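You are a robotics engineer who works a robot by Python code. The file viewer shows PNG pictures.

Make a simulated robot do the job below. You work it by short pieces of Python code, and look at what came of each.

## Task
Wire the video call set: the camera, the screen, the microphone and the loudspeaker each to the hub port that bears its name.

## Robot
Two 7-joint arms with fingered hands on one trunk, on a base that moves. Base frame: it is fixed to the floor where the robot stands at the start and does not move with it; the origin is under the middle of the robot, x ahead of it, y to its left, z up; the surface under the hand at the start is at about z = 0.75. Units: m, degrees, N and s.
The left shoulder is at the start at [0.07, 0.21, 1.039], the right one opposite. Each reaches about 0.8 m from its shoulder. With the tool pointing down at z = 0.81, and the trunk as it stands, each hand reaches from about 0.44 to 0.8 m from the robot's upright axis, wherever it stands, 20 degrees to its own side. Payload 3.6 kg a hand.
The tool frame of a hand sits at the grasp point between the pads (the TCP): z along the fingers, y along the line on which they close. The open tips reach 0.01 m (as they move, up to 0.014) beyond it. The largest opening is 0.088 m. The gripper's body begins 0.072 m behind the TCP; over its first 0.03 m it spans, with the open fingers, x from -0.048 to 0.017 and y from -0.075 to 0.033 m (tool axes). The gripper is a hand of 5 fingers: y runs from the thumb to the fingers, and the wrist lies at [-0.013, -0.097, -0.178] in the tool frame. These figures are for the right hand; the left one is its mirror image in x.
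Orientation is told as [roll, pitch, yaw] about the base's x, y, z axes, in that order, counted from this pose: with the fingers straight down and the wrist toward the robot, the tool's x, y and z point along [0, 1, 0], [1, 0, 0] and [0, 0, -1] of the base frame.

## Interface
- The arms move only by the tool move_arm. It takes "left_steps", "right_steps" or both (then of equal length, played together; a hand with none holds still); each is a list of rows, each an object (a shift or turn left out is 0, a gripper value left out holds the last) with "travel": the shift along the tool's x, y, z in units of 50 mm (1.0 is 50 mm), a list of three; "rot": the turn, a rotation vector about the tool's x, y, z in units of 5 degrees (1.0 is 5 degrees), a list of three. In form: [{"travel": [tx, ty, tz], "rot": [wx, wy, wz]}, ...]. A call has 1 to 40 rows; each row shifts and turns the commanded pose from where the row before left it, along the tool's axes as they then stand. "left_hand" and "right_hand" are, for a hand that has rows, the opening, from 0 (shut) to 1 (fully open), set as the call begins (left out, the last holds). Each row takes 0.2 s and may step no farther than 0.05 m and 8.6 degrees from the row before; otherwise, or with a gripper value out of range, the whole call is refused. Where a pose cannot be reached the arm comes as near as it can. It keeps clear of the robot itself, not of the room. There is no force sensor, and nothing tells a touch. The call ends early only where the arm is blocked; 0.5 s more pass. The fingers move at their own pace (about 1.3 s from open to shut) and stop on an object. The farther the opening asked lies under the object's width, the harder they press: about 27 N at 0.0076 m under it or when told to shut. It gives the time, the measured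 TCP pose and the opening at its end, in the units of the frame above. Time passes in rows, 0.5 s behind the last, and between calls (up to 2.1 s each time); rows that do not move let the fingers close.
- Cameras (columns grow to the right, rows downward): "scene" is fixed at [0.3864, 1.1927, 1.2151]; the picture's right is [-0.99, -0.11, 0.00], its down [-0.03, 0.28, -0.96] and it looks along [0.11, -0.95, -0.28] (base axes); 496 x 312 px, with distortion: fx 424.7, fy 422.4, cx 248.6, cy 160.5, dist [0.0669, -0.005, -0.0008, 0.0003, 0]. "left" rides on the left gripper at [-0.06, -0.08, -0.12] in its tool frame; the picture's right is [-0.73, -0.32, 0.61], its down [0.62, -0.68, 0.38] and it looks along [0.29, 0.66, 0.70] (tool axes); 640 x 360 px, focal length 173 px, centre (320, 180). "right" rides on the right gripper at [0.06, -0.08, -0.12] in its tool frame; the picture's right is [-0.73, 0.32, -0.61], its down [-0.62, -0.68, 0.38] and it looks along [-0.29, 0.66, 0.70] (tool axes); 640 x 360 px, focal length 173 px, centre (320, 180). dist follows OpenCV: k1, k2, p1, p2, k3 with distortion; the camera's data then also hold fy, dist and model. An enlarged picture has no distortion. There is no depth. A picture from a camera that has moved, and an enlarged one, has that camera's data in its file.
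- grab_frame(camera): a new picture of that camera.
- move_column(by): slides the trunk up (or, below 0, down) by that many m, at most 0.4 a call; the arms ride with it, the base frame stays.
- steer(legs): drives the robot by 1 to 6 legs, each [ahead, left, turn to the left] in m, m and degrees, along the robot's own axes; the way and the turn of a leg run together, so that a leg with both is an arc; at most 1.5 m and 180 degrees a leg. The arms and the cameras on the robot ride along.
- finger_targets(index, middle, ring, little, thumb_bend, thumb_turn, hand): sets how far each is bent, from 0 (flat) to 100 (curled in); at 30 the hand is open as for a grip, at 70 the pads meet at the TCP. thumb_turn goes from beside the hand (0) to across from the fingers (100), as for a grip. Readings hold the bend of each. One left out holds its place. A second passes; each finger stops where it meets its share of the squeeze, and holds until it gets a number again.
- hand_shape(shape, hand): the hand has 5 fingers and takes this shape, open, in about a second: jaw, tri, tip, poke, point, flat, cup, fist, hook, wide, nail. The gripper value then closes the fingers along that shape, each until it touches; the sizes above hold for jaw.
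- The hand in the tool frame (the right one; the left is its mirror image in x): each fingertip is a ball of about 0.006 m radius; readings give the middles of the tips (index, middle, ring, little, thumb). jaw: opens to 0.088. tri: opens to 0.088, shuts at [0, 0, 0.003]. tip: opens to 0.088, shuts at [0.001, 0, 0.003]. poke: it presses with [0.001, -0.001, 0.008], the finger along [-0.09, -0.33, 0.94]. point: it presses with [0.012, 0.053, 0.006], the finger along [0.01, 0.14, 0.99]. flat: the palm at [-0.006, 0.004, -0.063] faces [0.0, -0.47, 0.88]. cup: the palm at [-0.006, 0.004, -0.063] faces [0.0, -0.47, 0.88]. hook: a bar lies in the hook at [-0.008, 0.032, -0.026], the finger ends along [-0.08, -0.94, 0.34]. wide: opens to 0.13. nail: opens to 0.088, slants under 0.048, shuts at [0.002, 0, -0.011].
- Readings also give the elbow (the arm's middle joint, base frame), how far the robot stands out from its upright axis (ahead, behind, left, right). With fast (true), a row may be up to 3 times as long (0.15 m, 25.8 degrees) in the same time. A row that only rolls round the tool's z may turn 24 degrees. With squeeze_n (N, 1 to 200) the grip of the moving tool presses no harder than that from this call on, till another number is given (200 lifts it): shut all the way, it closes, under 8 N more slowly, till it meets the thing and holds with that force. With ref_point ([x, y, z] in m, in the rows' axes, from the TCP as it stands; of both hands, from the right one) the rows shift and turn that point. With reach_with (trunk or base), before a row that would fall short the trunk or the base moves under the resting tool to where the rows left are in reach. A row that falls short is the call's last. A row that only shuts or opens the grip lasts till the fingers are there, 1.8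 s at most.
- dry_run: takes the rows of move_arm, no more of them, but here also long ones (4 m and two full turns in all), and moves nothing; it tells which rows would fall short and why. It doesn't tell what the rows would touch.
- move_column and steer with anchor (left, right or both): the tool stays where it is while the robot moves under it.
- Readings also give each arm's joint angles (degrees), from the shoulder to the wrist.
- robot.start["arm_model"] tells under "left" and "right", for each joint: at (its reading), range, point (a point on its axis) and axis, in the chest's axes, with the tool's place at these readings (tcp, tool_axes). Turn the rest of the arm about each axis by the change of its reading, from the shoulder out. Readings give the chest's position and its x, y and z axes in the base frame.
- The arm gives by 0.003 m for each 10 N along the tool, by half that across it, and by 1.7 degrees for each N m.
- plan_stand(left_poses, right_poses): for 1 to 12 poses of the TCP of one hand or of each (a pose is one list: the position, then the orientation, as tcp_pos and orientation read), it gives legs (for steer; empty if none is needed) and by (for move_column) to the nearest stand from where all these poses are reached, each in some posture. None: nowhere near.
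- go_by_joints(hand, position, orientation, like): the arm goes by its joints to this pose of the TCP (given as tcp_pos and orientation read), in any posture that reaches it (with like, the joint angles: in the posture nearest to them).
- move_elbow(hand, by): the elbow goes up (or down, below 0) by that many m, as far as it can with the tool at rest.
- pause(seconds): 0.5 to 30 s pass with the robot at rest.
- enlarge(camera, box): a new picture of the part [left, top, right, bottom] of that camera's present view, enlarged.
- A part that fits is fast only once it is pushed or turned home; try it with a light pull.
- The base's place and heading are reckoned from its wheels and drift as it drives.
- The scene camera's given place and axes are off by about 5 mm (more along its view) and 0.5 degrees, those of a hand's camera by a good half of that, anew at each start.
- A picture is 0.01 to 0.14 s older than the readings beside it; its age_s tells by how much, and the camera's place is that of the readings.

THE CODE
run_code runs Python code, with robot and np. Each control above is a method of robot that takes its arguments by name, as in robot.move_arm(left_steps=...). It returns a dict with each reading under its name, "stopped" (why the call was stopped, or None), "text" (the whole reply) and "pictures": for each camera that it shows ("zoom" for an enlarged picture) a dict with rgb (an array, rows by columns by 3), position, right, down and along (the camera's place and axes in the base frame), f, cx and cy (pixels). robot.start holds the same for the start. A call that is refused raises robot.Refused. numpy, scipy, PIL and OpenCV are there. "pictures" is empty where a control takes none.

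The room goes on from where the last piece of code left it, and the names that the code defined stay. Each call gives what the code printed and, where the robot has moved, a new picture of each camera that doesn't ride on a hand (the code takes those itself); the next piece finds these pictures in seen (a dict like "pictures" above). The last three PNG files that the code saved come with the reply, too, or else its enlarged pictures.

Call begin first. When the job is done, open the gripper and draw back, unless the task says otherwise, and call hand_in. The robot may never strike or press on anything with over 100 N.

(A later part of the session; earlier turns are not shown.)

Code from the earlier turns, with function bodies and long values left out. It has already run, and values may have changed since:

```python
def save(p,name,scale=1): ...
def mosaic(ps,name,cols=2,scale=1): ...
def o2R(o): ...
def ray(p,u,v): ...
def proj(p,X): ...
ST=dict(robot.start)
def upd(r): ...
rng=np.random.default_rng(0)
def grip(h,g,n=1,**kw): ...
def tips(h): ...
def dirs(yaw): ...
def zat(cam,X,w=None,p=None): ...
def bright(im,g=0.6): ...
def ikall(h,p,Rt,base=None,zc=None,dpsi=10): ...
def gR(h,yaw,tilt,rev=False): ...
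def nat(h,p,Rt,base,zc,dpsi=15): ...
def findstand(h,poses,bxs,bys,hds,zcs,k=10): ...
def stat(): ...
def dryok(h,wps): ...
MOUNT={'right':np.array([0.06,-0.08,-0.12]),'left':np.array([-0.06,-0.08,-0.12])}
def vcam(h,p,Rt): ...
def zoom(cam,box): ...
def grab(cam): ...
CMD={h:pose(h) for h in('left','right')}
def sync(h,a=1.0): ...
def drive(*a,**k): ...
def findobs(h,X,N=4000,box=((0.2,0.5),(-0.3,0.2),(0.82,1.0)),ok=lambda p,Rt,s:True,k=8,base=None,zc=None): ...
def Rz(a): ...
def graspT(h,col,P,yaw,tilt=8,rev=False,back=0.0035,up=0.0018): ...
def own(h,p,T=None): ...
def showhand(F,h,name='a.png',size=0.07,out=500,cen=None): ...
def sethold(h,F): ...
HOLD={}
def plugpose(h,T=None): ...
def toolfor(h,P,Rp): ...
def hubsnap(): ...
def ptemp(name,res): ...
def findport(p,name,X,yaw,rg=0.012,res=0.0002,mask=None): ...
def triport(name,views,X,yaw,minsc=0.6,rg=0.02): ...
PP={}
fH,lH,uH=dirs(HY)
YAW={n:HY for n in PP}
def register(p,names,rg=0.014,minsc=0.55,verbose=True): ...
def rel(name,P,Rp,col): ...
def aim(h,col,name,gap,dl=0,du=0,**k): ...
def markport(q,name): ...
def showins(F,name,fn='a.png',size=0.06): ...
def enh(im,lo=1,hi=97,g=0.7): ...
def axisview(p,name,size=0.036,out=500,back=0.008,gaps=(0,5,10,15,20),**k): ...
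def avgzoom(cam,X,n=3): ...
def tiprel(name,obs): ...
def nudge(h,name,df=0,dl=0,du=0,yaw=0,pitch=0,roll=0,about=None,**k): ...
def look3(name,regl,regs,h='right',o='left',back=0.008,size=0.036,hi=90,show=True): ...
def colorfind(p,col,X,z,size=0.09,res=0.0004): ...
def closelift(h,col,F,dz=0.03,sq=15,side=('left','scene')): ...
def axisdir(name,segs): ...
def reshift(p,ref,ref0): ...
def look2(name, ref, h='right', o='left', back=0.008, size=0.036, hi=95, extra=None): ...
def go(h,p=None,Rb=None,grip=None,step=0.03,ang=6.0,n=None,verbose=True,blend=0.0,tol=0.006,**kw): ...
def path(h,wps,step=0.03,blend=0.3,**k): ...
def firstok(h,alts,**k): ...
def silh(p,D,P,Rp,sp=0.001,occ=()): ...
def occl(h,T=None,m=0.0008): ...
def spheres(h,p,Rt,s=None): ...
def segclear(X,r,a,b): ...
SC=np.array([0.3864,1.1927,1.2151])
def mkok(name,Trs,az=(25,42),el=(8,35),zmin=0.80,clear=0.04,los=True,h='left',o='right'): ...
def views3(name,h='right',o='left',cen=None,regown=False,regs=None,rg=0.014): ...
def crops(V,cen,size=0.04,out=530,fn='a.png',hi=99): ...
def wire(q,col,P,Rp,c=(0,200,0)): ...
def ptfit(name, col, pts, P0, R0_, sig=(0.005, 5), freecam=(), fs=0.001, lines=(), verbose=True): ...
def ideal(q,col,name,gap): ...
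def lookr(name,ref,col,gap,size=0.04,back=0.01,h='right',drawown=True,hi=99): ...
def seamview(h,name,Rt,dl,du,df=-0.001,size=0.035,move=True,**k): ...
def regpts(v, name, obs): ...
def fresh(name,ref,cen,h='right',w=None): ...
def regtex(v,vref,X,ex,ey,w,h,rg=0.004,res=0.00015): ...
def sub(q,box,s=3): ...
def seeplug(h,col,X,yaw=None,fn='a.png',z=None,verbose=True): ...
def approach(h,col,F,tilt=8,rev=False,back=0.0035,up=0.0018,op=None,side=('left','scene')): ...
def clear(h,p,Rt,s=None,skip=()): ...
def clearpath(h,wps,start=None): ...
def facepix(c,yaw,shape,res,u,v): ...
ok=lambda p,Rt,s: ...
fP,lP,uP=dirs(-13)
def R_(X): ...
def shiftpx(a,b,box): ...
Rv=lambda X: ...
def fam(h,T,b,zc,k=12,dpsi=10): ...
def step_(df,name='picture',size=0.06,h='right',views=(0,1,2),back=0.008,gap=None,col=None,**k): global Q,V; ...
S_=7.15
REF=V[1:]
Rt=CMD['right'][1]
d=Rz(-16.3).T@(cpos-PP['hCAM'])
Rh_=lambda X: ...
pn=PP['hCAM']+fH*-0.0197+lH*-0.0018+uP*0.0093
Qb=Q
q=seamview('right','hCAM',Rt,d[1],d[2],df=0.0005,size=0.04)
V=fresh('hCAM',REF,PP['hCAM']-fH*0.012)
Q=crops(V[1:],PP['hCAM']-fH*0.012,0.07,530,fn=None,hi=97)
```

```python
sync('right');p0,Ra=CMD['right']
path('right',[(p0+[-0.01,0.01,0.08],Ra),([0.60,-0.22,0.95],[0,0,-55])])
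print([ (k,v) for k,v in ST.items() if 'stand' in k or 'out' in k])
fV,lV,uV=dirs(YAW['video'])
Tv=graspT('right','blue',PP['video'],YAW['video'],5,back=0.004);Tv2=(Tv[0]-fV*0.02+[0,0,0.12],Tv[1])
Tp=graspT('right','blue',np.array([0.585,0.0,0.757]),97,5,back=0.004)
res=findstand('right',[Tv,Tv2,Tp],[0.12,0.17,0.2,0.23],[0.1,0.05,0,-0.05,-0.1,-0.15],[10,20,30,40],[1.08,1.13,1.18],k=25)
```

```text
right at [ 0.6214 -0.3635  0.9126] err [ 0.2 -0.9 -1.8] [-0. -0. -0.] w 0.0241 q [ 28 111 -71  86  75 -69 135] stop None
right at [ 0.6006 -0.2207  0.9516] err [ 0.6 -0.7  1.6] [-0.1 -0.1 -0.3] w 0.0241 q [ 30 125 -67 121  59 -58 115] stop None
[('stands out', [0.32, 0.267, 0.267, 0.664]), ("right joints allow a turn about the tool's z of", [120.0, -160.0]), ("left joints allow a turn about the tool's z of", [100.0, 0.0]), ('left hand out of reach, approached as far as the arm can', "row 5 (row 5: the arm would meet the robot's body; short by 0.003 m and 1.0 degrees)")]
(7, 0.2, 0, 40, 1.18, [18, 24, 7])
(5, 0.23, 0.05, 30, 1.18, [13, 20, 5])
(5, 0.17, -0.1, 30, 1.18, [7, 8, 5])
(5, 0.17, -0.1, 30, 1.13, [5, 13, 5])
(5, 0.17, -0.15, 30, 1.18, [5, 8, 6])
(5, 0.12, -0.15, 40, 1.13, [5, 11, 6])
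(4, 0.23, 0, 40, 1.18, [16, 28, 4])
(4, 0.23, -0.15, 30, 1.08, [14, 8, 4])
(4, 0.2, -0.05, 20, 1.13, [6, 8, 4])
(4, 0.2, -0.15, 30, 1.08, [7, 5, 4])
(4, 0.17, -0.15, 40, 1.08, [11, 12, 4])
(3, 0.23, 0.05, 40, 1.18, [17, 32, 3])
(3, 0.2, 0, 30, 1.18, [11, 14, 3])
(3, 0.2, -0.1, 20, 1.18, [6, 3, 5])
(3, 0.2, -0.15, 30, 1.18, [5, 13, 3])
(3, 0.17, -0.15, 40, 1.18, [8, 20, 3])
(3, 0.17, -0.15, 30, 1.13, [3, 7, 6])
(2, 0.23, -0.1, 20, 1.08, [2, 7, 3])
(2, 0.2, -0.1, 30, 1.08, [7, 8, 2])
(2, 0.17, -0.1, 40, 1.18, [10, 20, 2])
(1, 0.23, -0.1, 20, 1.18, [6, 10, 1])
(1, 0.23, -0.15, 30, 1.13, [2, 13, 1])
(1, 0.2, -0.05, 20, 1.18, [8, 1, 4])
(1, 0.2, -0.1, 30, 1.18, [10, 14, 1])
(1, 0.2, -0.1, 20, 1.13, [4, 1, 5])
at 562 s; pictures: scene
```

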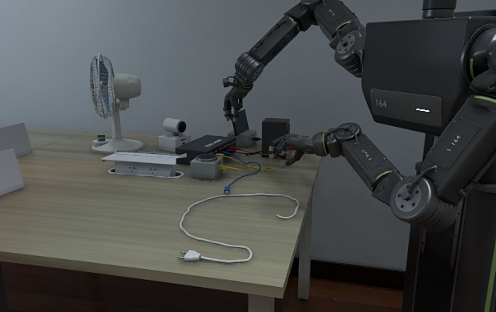

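```python
import itertools
Tv3=(Tv[0]-fV*0.025+[0,0,0.06],Tv[1]);out=[]
for bx,by,hd,zc in itertools.product([0.2,0.25,0.3,0.34],[0.1,0.04,-0.02,-0.08,-0.14],[15,25,35,45],[1.1,1.16,1.22]):
    ss=[nat('right',*T,[bx,by,hd],zc) for T in(Tv,Tv3)]
    if all(ss) and min(s['marg'] for s in ss)>9:
        sh=np.array([bx,by,0])+Rz(hd)@[0.07,0.21,0];tgt=PP['video']-fV*0.12+lV*0.33
        out.append((round(float(np.linalg.norm((sh-tgt)[:2])),3),bx,by,hd,zc,[int(s['marg']) for s in ss],np.round(ss[0]['q']).astype(int).tolist()))
out.sort()
for o in out[:30]: print(o)
```

```text
(0.63, 0.34, -0.08, 15, 1.1, [9, 10], [-54, 137, -8, 95, 102, -56, 160])
(0.662, 0.34, -0.02, 15, 1.1, [14, 12], [-50, 120, 0, 89, 89, -67, 153])
(0.664, 0.34, -0.08, 25, 1.1, [9, 11], [-48, 137, -29, 100, 109, -43, 159])
(0.694, 0.34, -0.08, 35, 1.1, [11, 11], [-46, 135, -47, 103, 117, -30, 154])
(0.694, 0.34, -0.08, 35, 1.16, [9, 9], [37, 101, -87, 97, 71, -72, 162])
(0.694, 0.34, -0.02, 25, 1.1, [18, 19], [-34, 120, -31, 93, 94, -54, 153])
(0.694, 0.34, -0.02, 25, 1.16, [15, 15], [-45, 106, -13, 86, 81, -62, 156])
(0.694, 0.34, -0.02, 25, 1.22, [12, 10], [60, 83, -110, 77, 68, -69, 154])
(0.697, 0.34, 0.04, 15, 1.1, [14, 18], [-50, 114, 0, 79, 86, -66, 143])
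(0.699, 0.3, -0.08, 25, 1.1, [16, 14], [-47, 126, -17, 90, 101, -58, 155])
(0.721, 0.34, -0.08, 45, 1.1, [17, 14], [-47, 130, -63, 103, 132, -18, 140])
(0.721, 0.34, -0.08, 45, 1.16, [10, 15], [68, 113, -120, 96, 68, -70, 159])
(0.722, 0.34, -0.02, 35, 1.1, [21, 21], [-24, 120, -56, 94, 101, -42, 151])
(0.722, 0.34, -0.02, 35, 1.16, [17, 18], [19, 102, -78, 88, 78, -60, 155])
(0.722, 0.34, -0.02, 35, 1.22, [15, 11], [21, 93, -83, 79, 76, -57, 156])
(0.727, 0.34, 0.04, 25, 1.1, [26, 24], [-28, 114, -36, 83, 94, -55, 143])
(0.727, 0.34, 0.04, 25, 1.16, [19, 24], [-39, 100, -17, 76, 80, -61, 145])
(0.727, 0.34, 0.04, 25, 1.22, [14, 20], [19, 83, -65, 66, 67, -66, 142])
(0.728, 0.3, -0.02, 25, 1.1, [22, 21], [-43, 119, -20, 83, 99, -58, 147])
(0.728, 0.3, -0.02, 25, 1.22, [10, 12], [57, 77, -103, 66, 71, -70, 147])
(0.73, 0.3, -0.08, 35, 1.1, [19, 16], [-38, 126, -40, 94, 109, -45, 153])
(0.73, 0.3, -0.08, 35, 1.16, [12, 13], [-26, 103, -32, 87, 84, -63, 159])
(0.735, 0.34, 0.1, 15, 1.1, [9, 22], [-56, 116, -6, 67, 98, -57, 131])
(0.735, 0.34, 0.1, 15, 1.16, [11, 18], [74, 76, -114, 58, 71, -69, 130])
(0.735, 0.34, 0.1, 15, 1.22, [21, 11], [65, 67, -119, 45, 81, -59, 129])
(0.737, 0.3, -0.14, 45, 1.1, [16, 13], [-42, 131, -52, 102, 121, -32, 152])
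(0.737, 0.3, -0.14, 45, 1.16, [9, 13], [-57, 126, -41, 95, 120, -29, 158])
(0.747, 0.34, -0.02, 45, 1.1, [27, 17], [-17, 118, -79, 93, 110, -31, 144])
(0.747, 0.34, -0.02, 45, 1.16, [22, 23], [-32, 110, -67, 87, 109, -28, 149])
(0.747, 0.34, -0.02, 45, 1.22, [16, 15], [51, 99, -127, 77, 83, -46, 155])
at 562 s; pictures: none, as the robot has not moved
```

```python
sync('left')
firstok('left',[[([0.48,0.1,0.885],[0,-40,-10]),([0.48,0.40,1.0],[0,-20,10]),([0.28,0.70,1.0],[0,-10,40])]])
sc=grab('scene')
for nm,(u,v),yy in (('column front',(379,200),-0.113+0.08),('column back',(423,200),-0.113+0.08),('chest front bottom',(326,72),-0.113+0.15),('chest rear bottom',(385,77),-0.113+0.15)):
    o,d=ray(sc,u,v);t=(yy-o[1])/d[1];print(nm,o+t*d-[0.179,-0.113,0])
# candidate low poses for a look under the table
X=np.array([0.6,-0.02,0.2]);cands=[]
for p in ([0.22,0.72,0.60],[0.25,0.70,0.62],[0.2,0.66,0.58]):
    for o in ([0,-10,30],[0,-20,20],[0,0,40],[0,-30,10]):
        c=vcam('left',p,o2R(o));cands.append((p,o,np.round(c['position'],2),np.round(proj(c,X)[0])))
for c in cands: print(c)
```

```text
left at [0.4788 0.1014 0.8846] err [-1.2  1.4 -0.4] [ 0.1 -0.  -0.4] w 0.0246 q [ 28  -6 -87 100 -34 -57  62] stop None
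left at [0.477  0.4025 1.0018] err [-3.   2.5  1.8] [-0.2 -0.4 -0.2] w 0.0246 q [ 60  25 -66 123  21 -81  57] stop None
left at [0.2802 0.7006 1.0006] err [0.2 0.6 0.6] [ 0.2 -0.1 -0.1] w 0.0246 q [ 70  80 -71 125  48 -62  59] stop None
column front [-0.0458  0.08    0.7444]
column back [-0.1691  0.08    0.7504]
chest front bottom [0.1331 0.15   1.1252]
chest rear bottom [-0.017   0.15    1.1128]
([0.22, 0.72, 0.6], [0, -10, 30], array([0.16, 0.62, 0.7 ]), array([1746., -250.]))
([0.22, 0.72, 0.6], [0, -20, 20], array([0.13, 0.62, 0.69]), array([1193., -122.]))
([0.22, 0.72, 0.6], [0, 0, 40], array([0.2 , 0.62, 0.72]), array([2465., -290.]))
([0.22, 0.72, 0.6], [0, -30, 10], array([0.1 , 0.64, 0.66]), array([906., -20.]))
([0.25, 0.7, 0.62], [0, -10, 30], array([0.19, 0.6 , 0.72]), array([1629., -158.]))
([0.25, 0.7, 0.62], [0, -20, 20], array([0.16, 0.6 , 0.71]), array([1194.,  -83.]))
([0.25, 0.7, 0.62], [0, 0, 40], array([0.23, 0.6 , 0.74]), array([2031., -129.]))
([0.25, 0.7, 0.62], [0, -30, 10], array([0.13, 0.62, 0.68]), array([929.,  -1.]))
([0.2, 0.66, 0.58], [0, -10, 30], array([0.14, 0.56, 0.68]), array([1312., -154.]))
([0.2, 0.66, 0.58], [0, -20, 20], array([0.11, 0.56, 0.67]), array([986., -67.]))
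([0.2, 0.66, 0.58], [0, 0, 40], array([0.18, 0.56, 0.7 ]), array([1728., -188.]))
([0.2, 0.66, 0.58], [0, -30, 10], array([0.08, 0.58, 0.64]), array([797.,  12.]))
at 569 s; pictures: scene
```

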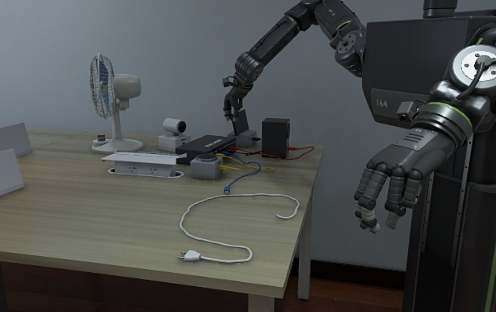

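```python
PP['video']=np.array([0.8557,-0.5157,0.7825])
okf=mkok('video',[Tv,Tv3],az=(8,32),el=(12,42),zmin=0.845,clear=0.04,los=False)
for b,zc in (([0.27,-0.03,22],1.1),([0.27,-0.08,25],1.1)):
    print(b,zc,[ (np.round(s['q']),np.round(s['elbow'],2),int(s['marg'])) for s in [nat('right',*T,b,zc) for T in(Tv,Tv3,Tv2)] if s])
    out=findobs('left',PP['video'],N=5000,box=((0.85,1.05),(-0.25,0.1),(0.87,1.05)),ok=okf,k=6,base=b,zc=zc)
    for o in out[:6]:
        d=Rz(YAW['video']).T@(o[4]-PP['video']);print('  az %.0f el %.0f'%(np.degrees(np.arctan2(-d[0],d[1])),np.degrees(np.arcsin(d[2]/np.linalg.norm(d)))))
```

```text
[0.27, -0.03, 22] 1.1 [(array([-57., 123.,  -5.,  74., 103., -61., 143.]), array([ 0.65, -0.38,  1.17]), 8), (array([-38., 128., -19.,  86., 105., -63., 145.]), array([ 0.63, -0.38,  1.23]), 18), (array([-29., 132., -23.,  87., 108., -68., 139.]), array([ 0.61, -0.37,  1.26]), 13)]
0.648 [0.906 0.021 0.966] [-31.   2. -13.] cam [0.83 0.05 1.1 ] [542. 142.] [ 93. -10. -93.  35. 118. -50.  12.] elb [0.56 0.23 1.11]
0.654 [0.895 0.052 0.936] [-30.   5.  -8.] cam [0.83 0.07 1.08] [588. 126.] [ 91.  -3. -94.  46. 109. -49.  24.] elb [0.55 0.26 1.1 ]
0.679 [0.894 0.049 0.954] [-35.  -5. -16.] cam [0.81 0.09 1.08] [518. 150.] [ 90.   2. -94.  50. 124. -41.   6.] elb [0.55 0.29 1.1 ]
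0.703 [0.926 0.096 0.88 ] [-32. -30. -24.] cam [0.81 0.16 0.95] [538. 133.] [ 68.  -4. -59.  27. 125. -46. -54.] elb [0.54 0.26 1.  ]
  az 30 el 30
  az 30 el 27
  az 32 el 26
  az 32 el 14
[0.27, -0.08, 25] 1.1 [(array([-53., 126., -10.,  82., 104., -61., 151.]), array([ 0.67, -0.4 ,  1.18]), 13), (array([-36., 131., -21.,  94., 106., -62., 151.]), array([ 0.64, -0.4 ,  1.24]), 16), (array([-26., 134., -25.,  94., 109., -67., 145.]), array([ 0.62, -0.4 ,  1.27]), 12)]
0.699 [0.909 0.079 0.967] [-23.  -7. -24.] cam [0.82 0.11 1.09] [530.  99.] [ 91. -10. -90.  19. 130. -59. -25.] elb [0.55 0.19 1.11]
0.750 [0.873 0.095 1.049] [-35.  14.   9.] cam [0.83 0.11 1.2 ] [564. 212.] [103.   5. -93.  49. 114. -61.  42.] elb [0.52 0.27 1.17]
  az 31 el 26
  az 30 el 34
at 569 s; pictures: none, as the robot has not moved
```

```python
def findobs2(X,name,b,zc,Trs,N=3000,az=(10,32),el=(12,40),rg=(0.3,0.62),zmin=0.845,k=8,sR=None):
    f,l,u=dirs(YAW[name]);out=[]
    oth=[spheres('right',*T,nat('right',*T,b,zc)) for T in Trs];OX=np.vstack([a for a,_ in oth]);Or=np.concatenate([r for _,r in oth])
    sh=np.array([b[0],b[1],0])+Rz(b[2])@[0.07,0.21,0]+[0,0,zc]
    for i in range(N*20):
        a,e,r=np.radians(rng.uniform(*az)),np.radians(rng.uniform(*el)),rng.uniform(*rg)
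        c=X+r*(np.cos(e)*(-f*np.sin(a)+l*np.cos(a))+u*np.sin(e))
        if np.linalg.norm(c-sh)>0.74: continue
        o=[rng.uniform(-90,40),rng.uniform(-80,20),rng.uniform(-90,40)];Rt=o2R(o);p=c-Rt@MOUNT['left'];cam=vcam('left',p,Rt)
        if (X-c)@cam['along']<0.1: continue
        uu,vv=proj(cam,X)[0]
        if not((400<uu<600 and 30<vv<330) or (150<uu<600 and 30<vv<105)): continue
        if np.linalg.norm(p+Rt@[0.013,-0.097,-0.178]-sh)>0.66: continue
        for s in ikall('left',p,Rt,b,zc,30):
            if not(s['q'][5]<0 and s['q'][2]<0 and s['q'][1]>-12 and s['marg']>9): continue
            XX,rr=spheres('left',p,Rt,s)
            if np.min(XX[:,2]-rr)<zmin or np.min(np.linalg.norm(XX[:,None]-OX[None],axis=2)-rr[:,None]-Or[None])<0.04: continue
            out.append((r,np.degrees(a),np.degrees(e),p,o,s,(uu,vv),segclear(XX,rr,SC,X)));break
        if len(out)>60: break
    out.sort(key=lambda t:t[0]+t[1]*0.008)
    for r,a,e,p,o,s,uv,ls in out[:k]: print('r %.2f az %.0f el %.0f'%(r,a,e),np.round(p,3),np.round(o),np.round(uv),np.round(s['q']),'los %.2f'%ls)
    return out
for b,zc in (([0.27,-0.05,22],1.1),([0.27,-0.08,18],1.08)):
    print(b,zc,[ (np.round(s['q']),int(s['marg'])) for s in [nat('right',*T,b,zc) for T in(Tv,Tv3)] if s])
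    out=findobs2(PP['video'],'video',b,zc,[Tv,Tv3],N=6000)
```

```text
[0.27, -0.05, 22] 1.1 [(array([-57., 126.,  -5.,  77., 104., -61., 146.]), 9), (array([-39., 130., -18.,  89., 106., -63., 147.]), 16)]
r 0.53 az 29 el 30 [ 0.898 -0.084  0.904] [-47.  15.  17.] [555. 281.] [ 86. -12. -98.  51.  84. -36.  84.] los 0.05
r 0.56 az 30 el 29 [ 0.908 -0.104  0.939] [-65.   6.   2.] [448. 270.] [ 82. -12. -96.  44. 131. -21.  32.] los 0.03
r 0.56 az 30 el 27 [ 0.887 -0.055  0.896] [-49.  17.  16.] [548. 270.] [ 85.  -5. -98.  58.  87. -35.  82.] los 0.04
r 0.59 az 27 el 26 [ 0.909 -0.017  0.898] [-43.  18.  12.] [587. 250.] [ 85. -10. -94.  40. 104. -44.  54.] los 0.05
r 0.57 az 29 el 22 [ 0.918 -0.071  0.887] [-73.  10.   8.] [457. 295.] [ 74. -10. -95.  40. 148. -17.  16.] los -0.03
r 0.55 az 31 el 24 [ 0.927 -0.066  0.903] [-50. -13.  -2.] [549. 240.] [ 78. -10. -95.  41. 133. -16.   2.] los 0.00
r 0.57 az 29 el 25 [ 0.904 -0.064  0.901] [-60.  14.   8.] [489. 265.] [ 81.  -7. -96.  48. 113. -26.  52.] los 0.02
r 0.55 az 31 el 20 [ 0.918 -0.076  0.879] [-66.  -6.   4.] [500. 278.] [ 62. -12. -69.  39. 115. -22.   4.] los -0.04
[0.27, -0.08, 18] 1.08 [(array([-58., 135.,  -2.,  79., 108., -63., 148.]), 8), (array([-43., 139., -11.,  90., 111., -65., 148.]), 8)]
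r 0.47 az 31 el 33 [ 0.903 -0.17   0.911] [-53.   8.   7.] [487. 264.] [ 86. -11. -97.  51.  88. -27.  76.] los 0.05
r 0.50 az 29 el 21 [ 0.952 -0.099  0.86 ] [-55. -10.   5.] [596. 279.] [ 75.  -9. -94.  37. 133. -12.   5.] los -0.03
r 0.51 az 30 el 27 [ 0.881 -0.161  0.908] [-72.  14.  -9.] [401. 231.] [ 80.  -9. -95.  42. 149. -31.  19.] los 0.00
r 0.51 az 31 el 27 [ 0.919 -0.097  0.897] [-30.  -8. -18.] [534. 140.] [ 86.  -9. -94.  39. 115. -35.   7.] los 0.04
r 0.55 az 27 el 32 [ 0.917 -0.108  0.942] [-50.   8.  -5.] [477. 224.] [ 89. -11. -93.  34. 125. -42.  27.] los 0.06
r 0.52 az 32 el 33 [ 0.874 -0.106  0.919] [-39.  15.  11.] [544. 225.] [ 93.  -3. -97.  63.  88. -44.  80.] los 0.08
r 0.54 az 29 el 30 [ 0.928 -0.097  0.93 ] [-48.   1.   3.] [530. 256.] [ 88.  -4. -95.  49. 104. -28.  48.] los 0.05
r 0.52 az 31 el 32 [ 0.911 -0.09   0.926] [-35.  -1.   1.] [590. 207.] [ 91.  -3. -96.  57.  86. -36.  59.] los 0.07
at 569 s; pictures: none, as the robot has not moved
```

```python
sc=zoom('scene',[205,175,250,203]);save(dict(rgb=bright(sc['rgb'])),'c.png',1)
c,yw=colorfind(sc,'blue',[0.585,0.0,0.753],0.753)[0];print(c,yw)
pg,Rg=graspT('right','blue',np.array([c[0],c[1]+0.015,0.757]),97,5,back=0.004)
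w=[(pg+[0,0,0.11],Rg),(pg+[0,0,0.05],Rg)]
print(dryok('right',w+[(pg,Rg)]))
path('right',w,grip=0.0263/0.088);upd(robot.pause(seconds=0.5));stat()
v=own('right',zat('right',[c[0],c[1],0.757]));c2,yw2=colorfind(v,'blue',c,0.755)[0];print(c2,yw2)
F=seeplug('right','blue',c2,yw2 if abs(yw2-97)<40 else 97)
```

```text
[ 0.5941 -0.0412  0.753 ] -178.71940225974203
every row is in reach
right at [ 0.5966 -0.0445  0.8725] err [0.2 0.6 0.7] [ 0.1  0.3 -0. ] w 0.0262 q [ 30 111 -72 128  24 -31  98] stop None
right at [ 0.5963 -0.046   0.8122] err [-0.1 -0.9  0.4] [0.3 0.  0.1] w 0.0262 q [ 32 102 -81 121  10 -32 108] stop None
left [0.2793, 0.7007, 1.001] [0.0, -10.1, 40.0] q [69.5, 80.4, -70.7, 125.0, 47.8, -62.2, 58.7] elb [-0.121, 0.6451, 1.155] w 0.0246
right [0.5962, -0.0458, 0.8121] [5.3, 0.0, 7.1] q [32.3, 102.0, -81.5, 121.3, 9.8, -32.3, 107.8] elb [0.3912, -0.2471, 1.2056] w 0.0262
base [0.053, 0.1446, 34.9] chest [0.0531, 0.1468, 1.1724] t 574.3
[ 0.5914 -0.0498  0.755 ] 60.267724162940986
blue P [ 0.59   -0.0292  0.7532] ypr [97.8  0.   0. ] n [35] med 0.12 {}
at 574 s; pictures: scene, c.png, a.png
```

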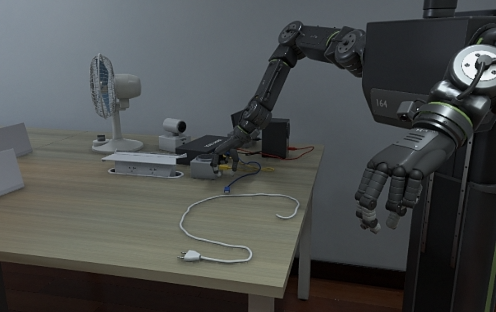

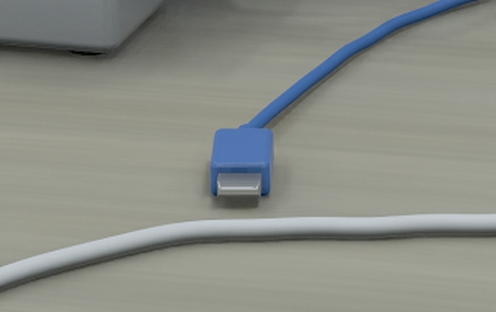

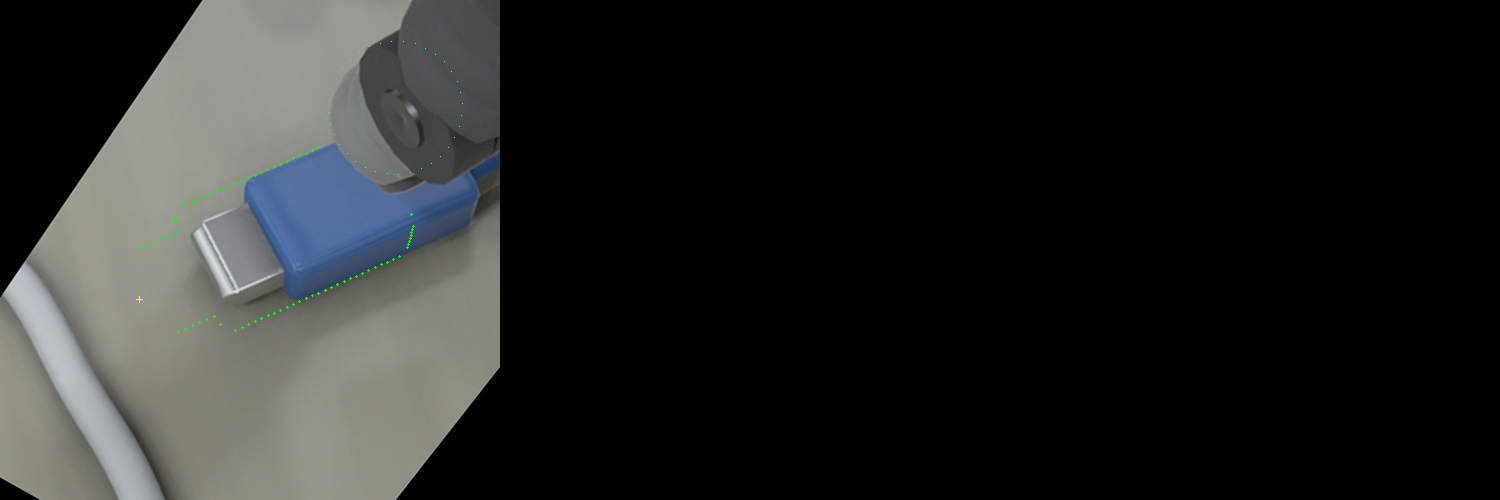

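```python
F=seeplug('right','blue',[0.5935,-0.0545,0.757],97,fn='b.png')
F=approach('right','blue',F,tilt=5,back=0.004,up=0.0018,side=('scene',))
```

```text
blue P [ 0.5914 -0.0397  0.7532] ypr [97.8  0.   0. ] n [44] med 0.09 {} 
right at [ 0.5935 -0.0575  0.7825] err [-0.5  1.1  1.5] [ 0.2 -0.1 -0.2] w 0.0262 q [ 32  99 -87 117   0 -30 115] stop None
blue P [ 0.5917 -0.0383  0.7532] ypr [96.7  0.   0. ] n [53] med 0.15 {} 
right at [ 0.5949 -0.0571  0.7674] err [0.9 0.1 0.4] [ 0.2  0.1 -0.1] w 0.0262 q [ 32  97 -88 115  -1 -31 117] stop None
blue P [ 0.5908 -0.0386  0.7532] ypr [96.6  0.   0. ] n [48] med 0.14 {} 
right at [ 0.595  -0.0573  0.7619] err [2.  0.2 0.9] [0.1 0.1 0.1] w 0.0262 q [ 32  96 -88 114  -3 -31 118] stop None
blue P [ 0.5905 -0.0388  0.7532] ypr [96.6  0.   0. ] n [48] med 0.12 {} 
left over [-0.3 -0.2  0. ]
right tri w 0.0262 bend [58.0, 58.0, 95.0, 96.0, 58.0, 100.0] tips [[0.0078, 0.0189, 0.0021], [-0.0078, 0.0186, 0.0038], [-0.0209, -0.0059, -0.0471], [-0.0309, -0.0065, -0.0523], [0.0005, -0.0201, 0.0019]]
at 578 s; pictures: scene, b.png, a.png
```

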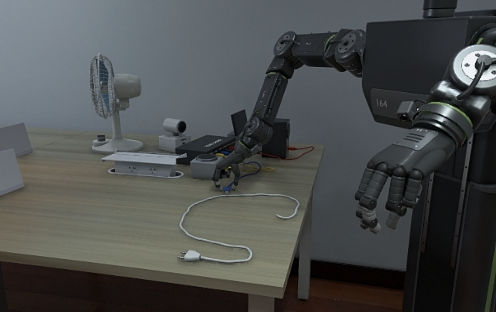

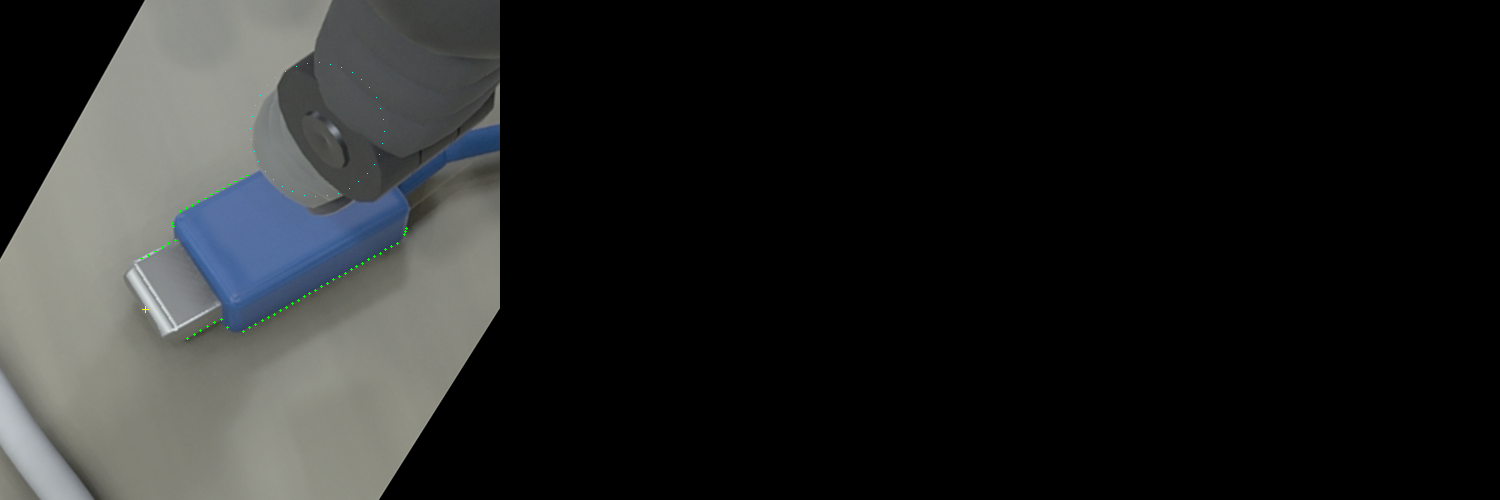

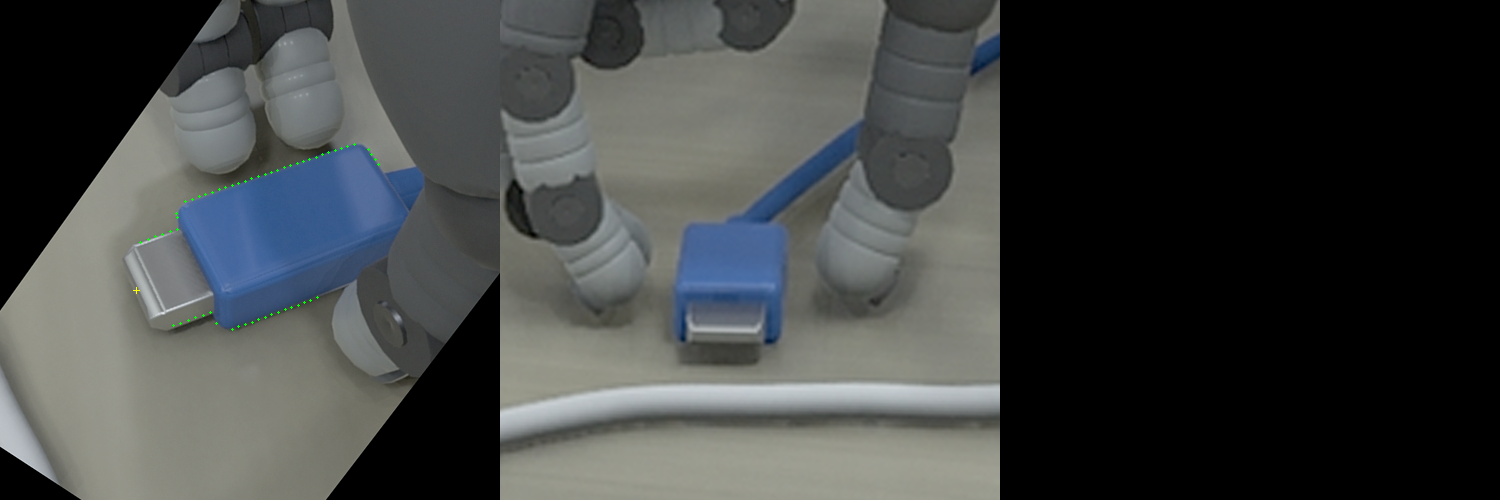

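```python
go('right',CMD['right'][0]-dirs(96.6)[0]*0.0008,n=1)
G=closelift('right','blue',F,dz=0.03,sq=15,side=('scene',))
c=F['P']+[0,0,0.03]-F['R'][:,0]*0.005
V=[own('right',zat('right',c)),zat('scene',c)]
Q=crops(V,c,0.05,800,fn=None);mosaic(Q,'b.png',2)
```

```text
right at [ 0.5928 -0.0581  0.7597] err [-0.3  0.2 -1.3] [ 0.2 -0.1  0.1] w 0.0265 q [ 32  96 -88 114  -3 -31 119] stop None
right at [ 0.5926 -0.0582  0.7919] err [-0.5  0.1  0.9] [0.1 0.1 0.1] w 0.0118 q [ 32 101 -85 118   3 -30 114] stop None
right tri w 0.0118 bend [66.0, 66.0, 100.0, 100.0, 63.0, 100.0] tips [[0.0084, 0.0099, 0.0028], [-0.0066, 0.0106, 0.0029], [-0.0212, -0.0041, -0.0548], [-0.0315, -0.0046, -0.0595], [0.0001, -0.0137, 0.0019]]
blue P [ 0.5874 -0.0392  0.7863] ypr [100.1  -6.   -0.1] n [23 37] med 0.02 {} [-0.  -0.   2.5 -1.3]
hold [ 0.0191 -0.0034  0.0065]
at 581 s; pictures: scene, a.png, b.png
```

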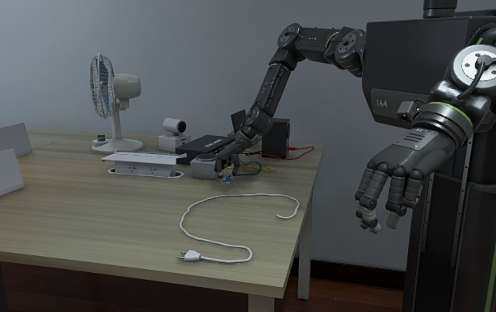

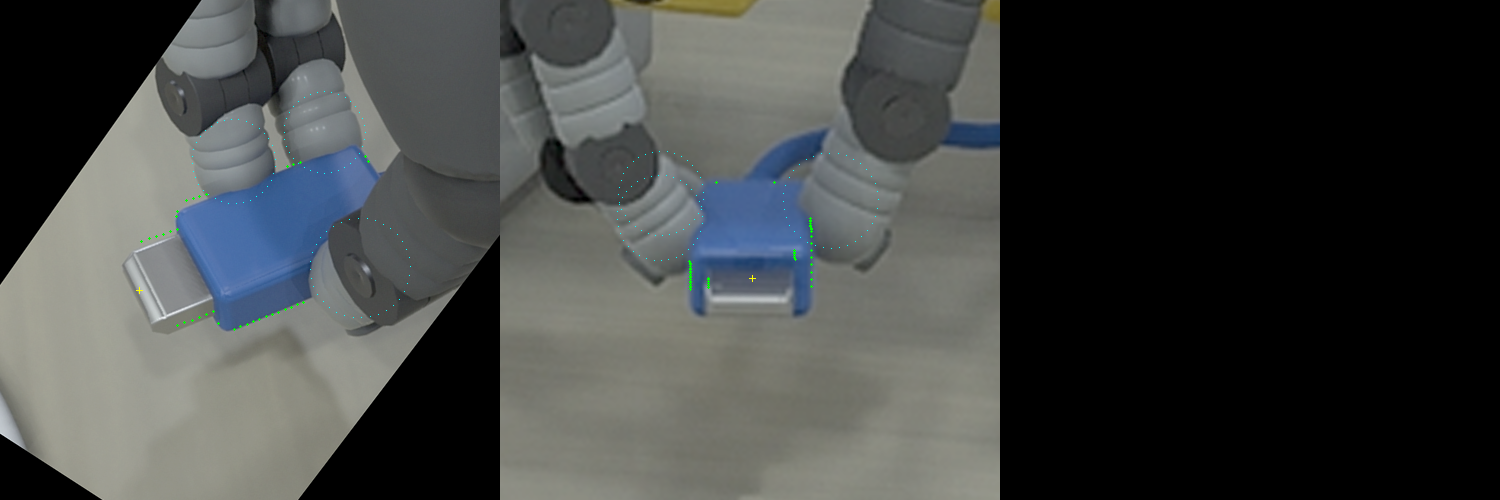

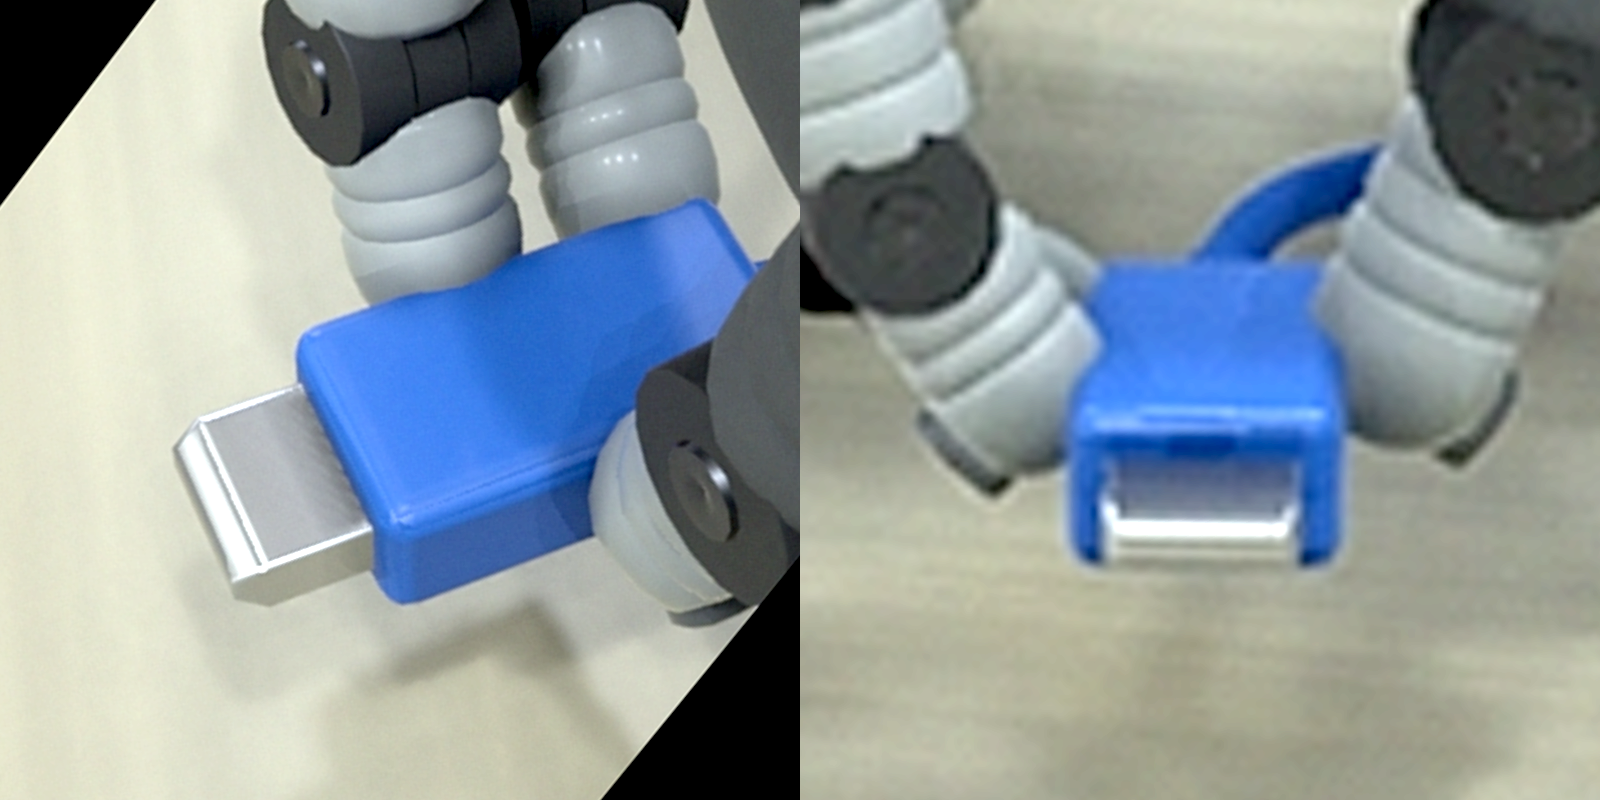

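```python
qo,qs=Q
pts=[(qo,371,523,(0,6,2.25)),(qo,373,567,(0,6,-2.25)),(qo,302,384,(0,-6,2.25)),(qo,268,566,(S_,6,2.25)),(qo,270,605,(S_,6,-2.25)),(qo,198,420,(S_,-6,2.25)),
(qs,310,455,(0,-6,2.25),0.5),(qs,498,456,(0,6,2.25),0.5),(qs,308,498,(S_,-6,2.25),0.4),(qs,496,499,(S_,6,2.25),0.4),(qs,408,263,(-28.8,0,5.15),0.6),(qs,402,566,(-0.3,0,-5.1),0.5)]
lines=[(qo,(320,325),(690,200),0),(qo,(415,602),(590,537),0),(qs,(320,531),(480,531),1),(qs,(290,410),(520,413),1)]
PP['tmp']=G['P'].copy();YAW['tmp']=96.6
P,Rp=ptfit('tmp','blue',pts,G['P']-[0,0,0.001],Rz(98),freecam=(qs,),fs=0.005,sig=(0.0008,5),lines=lines)
sethold('right',dict(P=P,R=Rp));print(HOLD['right'])
p0,Ra=CMD['right']
w=[(p0+[-0.01,-0.02,0.09],Ra),([0.59,-0.16,0.94],gR('right',55,5)),([0.63,-0.27,0.97],gR('right',5,5))]
clearpath('right',w);path('right',w,step=0.015);upd(robot.pause(seconds=0.5));stat()
z=zoom('scene',[150,85,310,186]);save(dict(rgb=bright(z['rgb'])),'c.png',2)
```

```text
res mm [0.47 0.2  0.35 0.25 0.14 0.36 0.12 0.05 0.13 0.1  0.09 0.03] lines [ 0.3 -0.1  0.3 -1.1] sd rpy [0.4 0.6 0.4] cam [-1.9 -0.9  2.1]
tmp tip(f,l,u) mm [ 9.1  -0.34 -1.97] face [ 0.11 -0.63 -1.93] ypr [1.9 0.2 0.2]
hold [ 0.019  -0.0028  0.0084]
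(array([ 0.019 , -0.0028,  0.0084]), array([[ 0.9953, -0.0314,  0.0915],
       [-0.0318, -0.9995,  0.0033],
       [ 0.0914, -0.0062, -0.9958]]))
[ 0.583 -0.078  0.881] {'mic': (55, 13)}
[ 0.59 -0.16  0.94] {}
[ 0.63 -0.27  0.97] {}
right at [ 0.5835 -0.0776  0.8817] err [0.4 0.7 0.7] [ 0.2  0.  -0. ] w 0.0107 q [ 29 118 -76 128  17 -25 105] stop None
right at [ 0.5896 -0.1586  0.9389] err [-0.4  1.4 -1.1] [-0.2  0.3  0.1] w 0.0106 q [ 29 127 -70 130  43 -44 118] stop None
right at [ 0.6322 -0.2686  0.9697] err [ 2.2  1.4 -0.3] [0.2 0.1 0.1] w 0.0106 q [ 25 120 -59 105  74 -68 127] stop None
left [0.2794, 0.7005, 1.0011] [0.1, -10.1, 40.0] q [69.5, 80.4, -70.7, 125.0, 47.8, -62.2, 58.7] elb [-0.121, 0.6451, 1.155] w 0.0246
right [0.6319, -0.2683, 0.97] [4.9, 0.1, -84.9] q [25.0, 120.5, -59.4, 104.9, 73.4, -68.4, 126.8] elb [0.3524, -0.2416, 1.2981] w 0.0106
base [0.053, 0.1446, 34.9] chest [0.0532, 0.1465, 1.1724] t 588.3
at 588 s; pictures: scene, c.png
```

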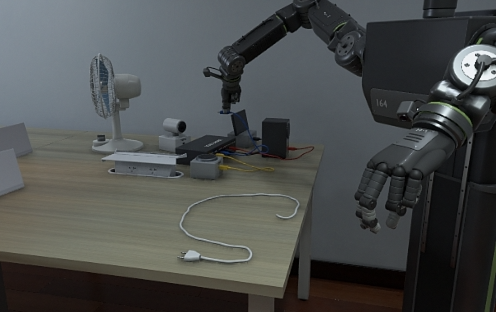

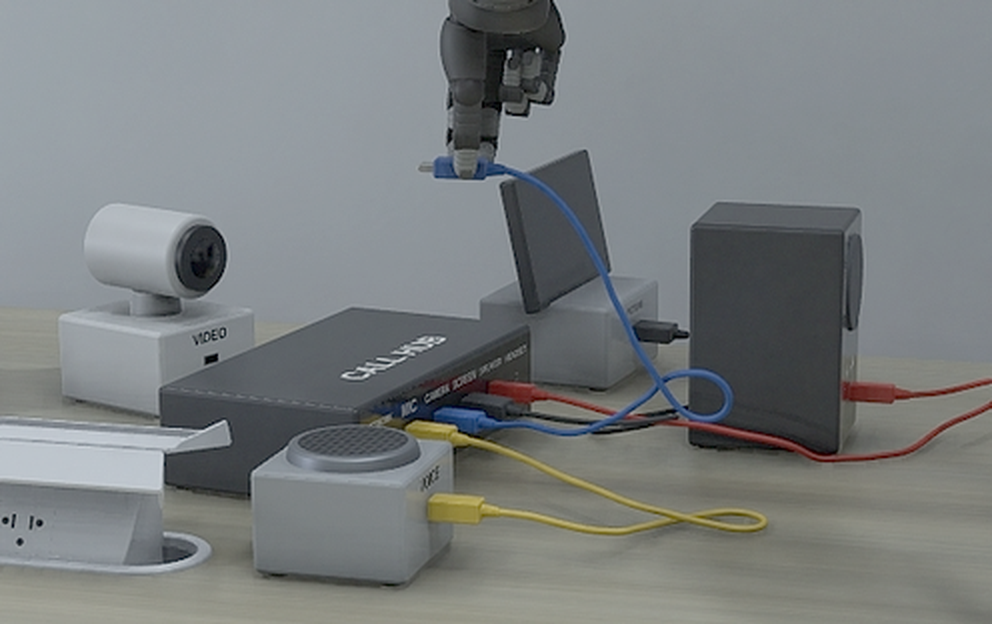

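```python
bx,by,bh=ST['robot x, y, heading']
drive(bx,by,22,anchor='right');stat()
bx,by,bh=ST['robot x, y, heading']
drive(bx+0.6*(0.27-bx),by+0.6*(-0.05-by),bh);stat()
z=zoom('scene',[150,85,310,186]);save(dict(rgb=bright(z['rgb'])),'c.png',2)
```

```text
base [0.0519, 0.1484, 22.0] stop None
left [0.3968, 0.6369, 1.0002] [0.1, -10.2, 27.3] q [69.5, 80.5, -70.7, 125.1, 47.8, -62.2, 58.8] elb [-0.0053, 0.6731, 1.1519] w 0.0246
right [0.6328, -0.2679, 0.9698] [4.9, 0.1, -85.0] q [-8.2, 108.0, -12.9, 100.5, 69.3, -81.1, 125.8] elb [0.3445, -0.2775, 1.2566] w 0.0096
base [0.0519, 0.1484, 22.1] chest [0.0541, 0.1445, 1.1725] t 591.6
base [0.1777, 0.0248, 21.9] stop None
left [0.5275, 0.5162, 0.9996] [0.1, -10.2, 27.2] q [69.5, 80.5, -70.7, 125.1, 47.8, -62.2, 58.8] elb [0.1268, 0.5511, 1.1558] w 0.0246
right [0.7621, -0.3887, 0.9691] [4.9, 0.2, -85.1] q [-8.2, 108.0, -12.8, 100.5, 69.3, -81.1, 125.8] elb [0.473, -0.4008, 1.2535] w 0.0102
base [0.1776, 0.0248, 21.9] chest [0.184, 0.0258, 1.1725] t 594.5
at 595 s; pictures: scene, c.png
```

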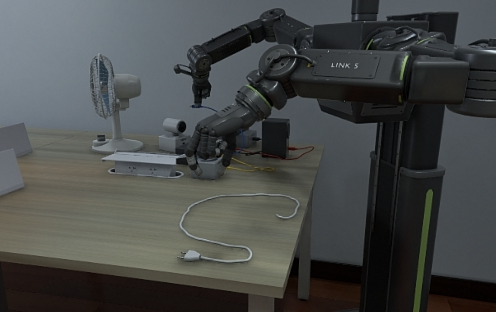

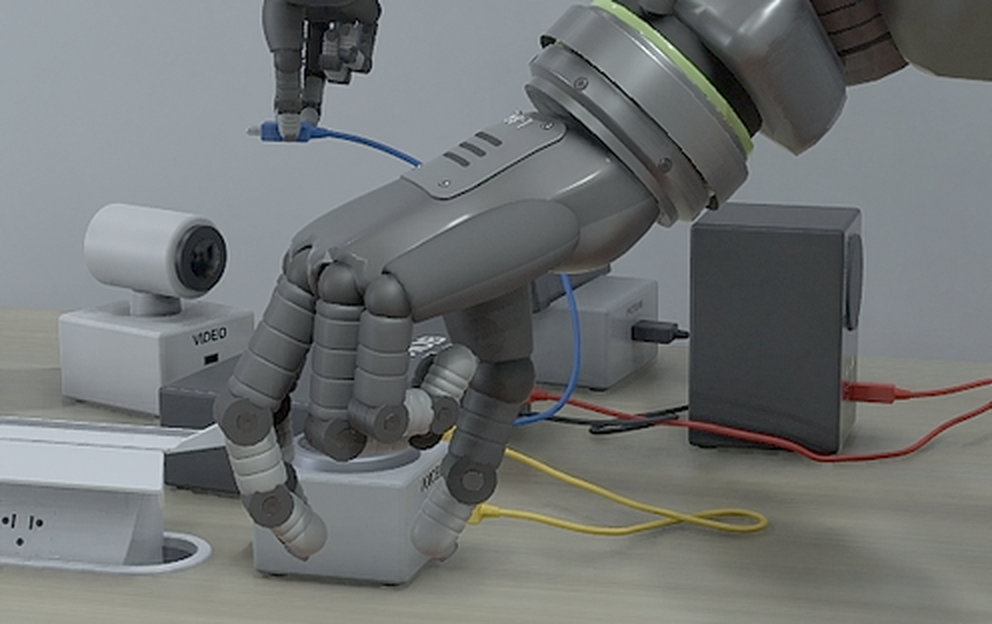

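```python
tips('right')
P,Rp=plugpose('right');c=P-Rp[:,0]*0.008
V=[own('right',zat('right',c)),zat('scene',c)]
Q=crops(V,c,0.06,800,fn=None);mosaic([wire(Q[0],'blue',P,Rp),Q[1]],'b.png',2)
pr=grab('right');save(dict(rgb=bright(pr['rgb'])),'a.png',2)
```

```text
right tri w 0.0102 bend [65.0, 66.0, 100.0, 100.0, 63.0, 100.0] tips [[0.0081, 0.0112, 0.0039], [-0.0069, 0.0103, 0.0026], [-0.0212, -0.0041, -0.0548], [-0.0315, -0.0046, -0.0595], [0.0011, -0.0134, 0.0022]]
at 595 s; pictures: b.png, a.png
```

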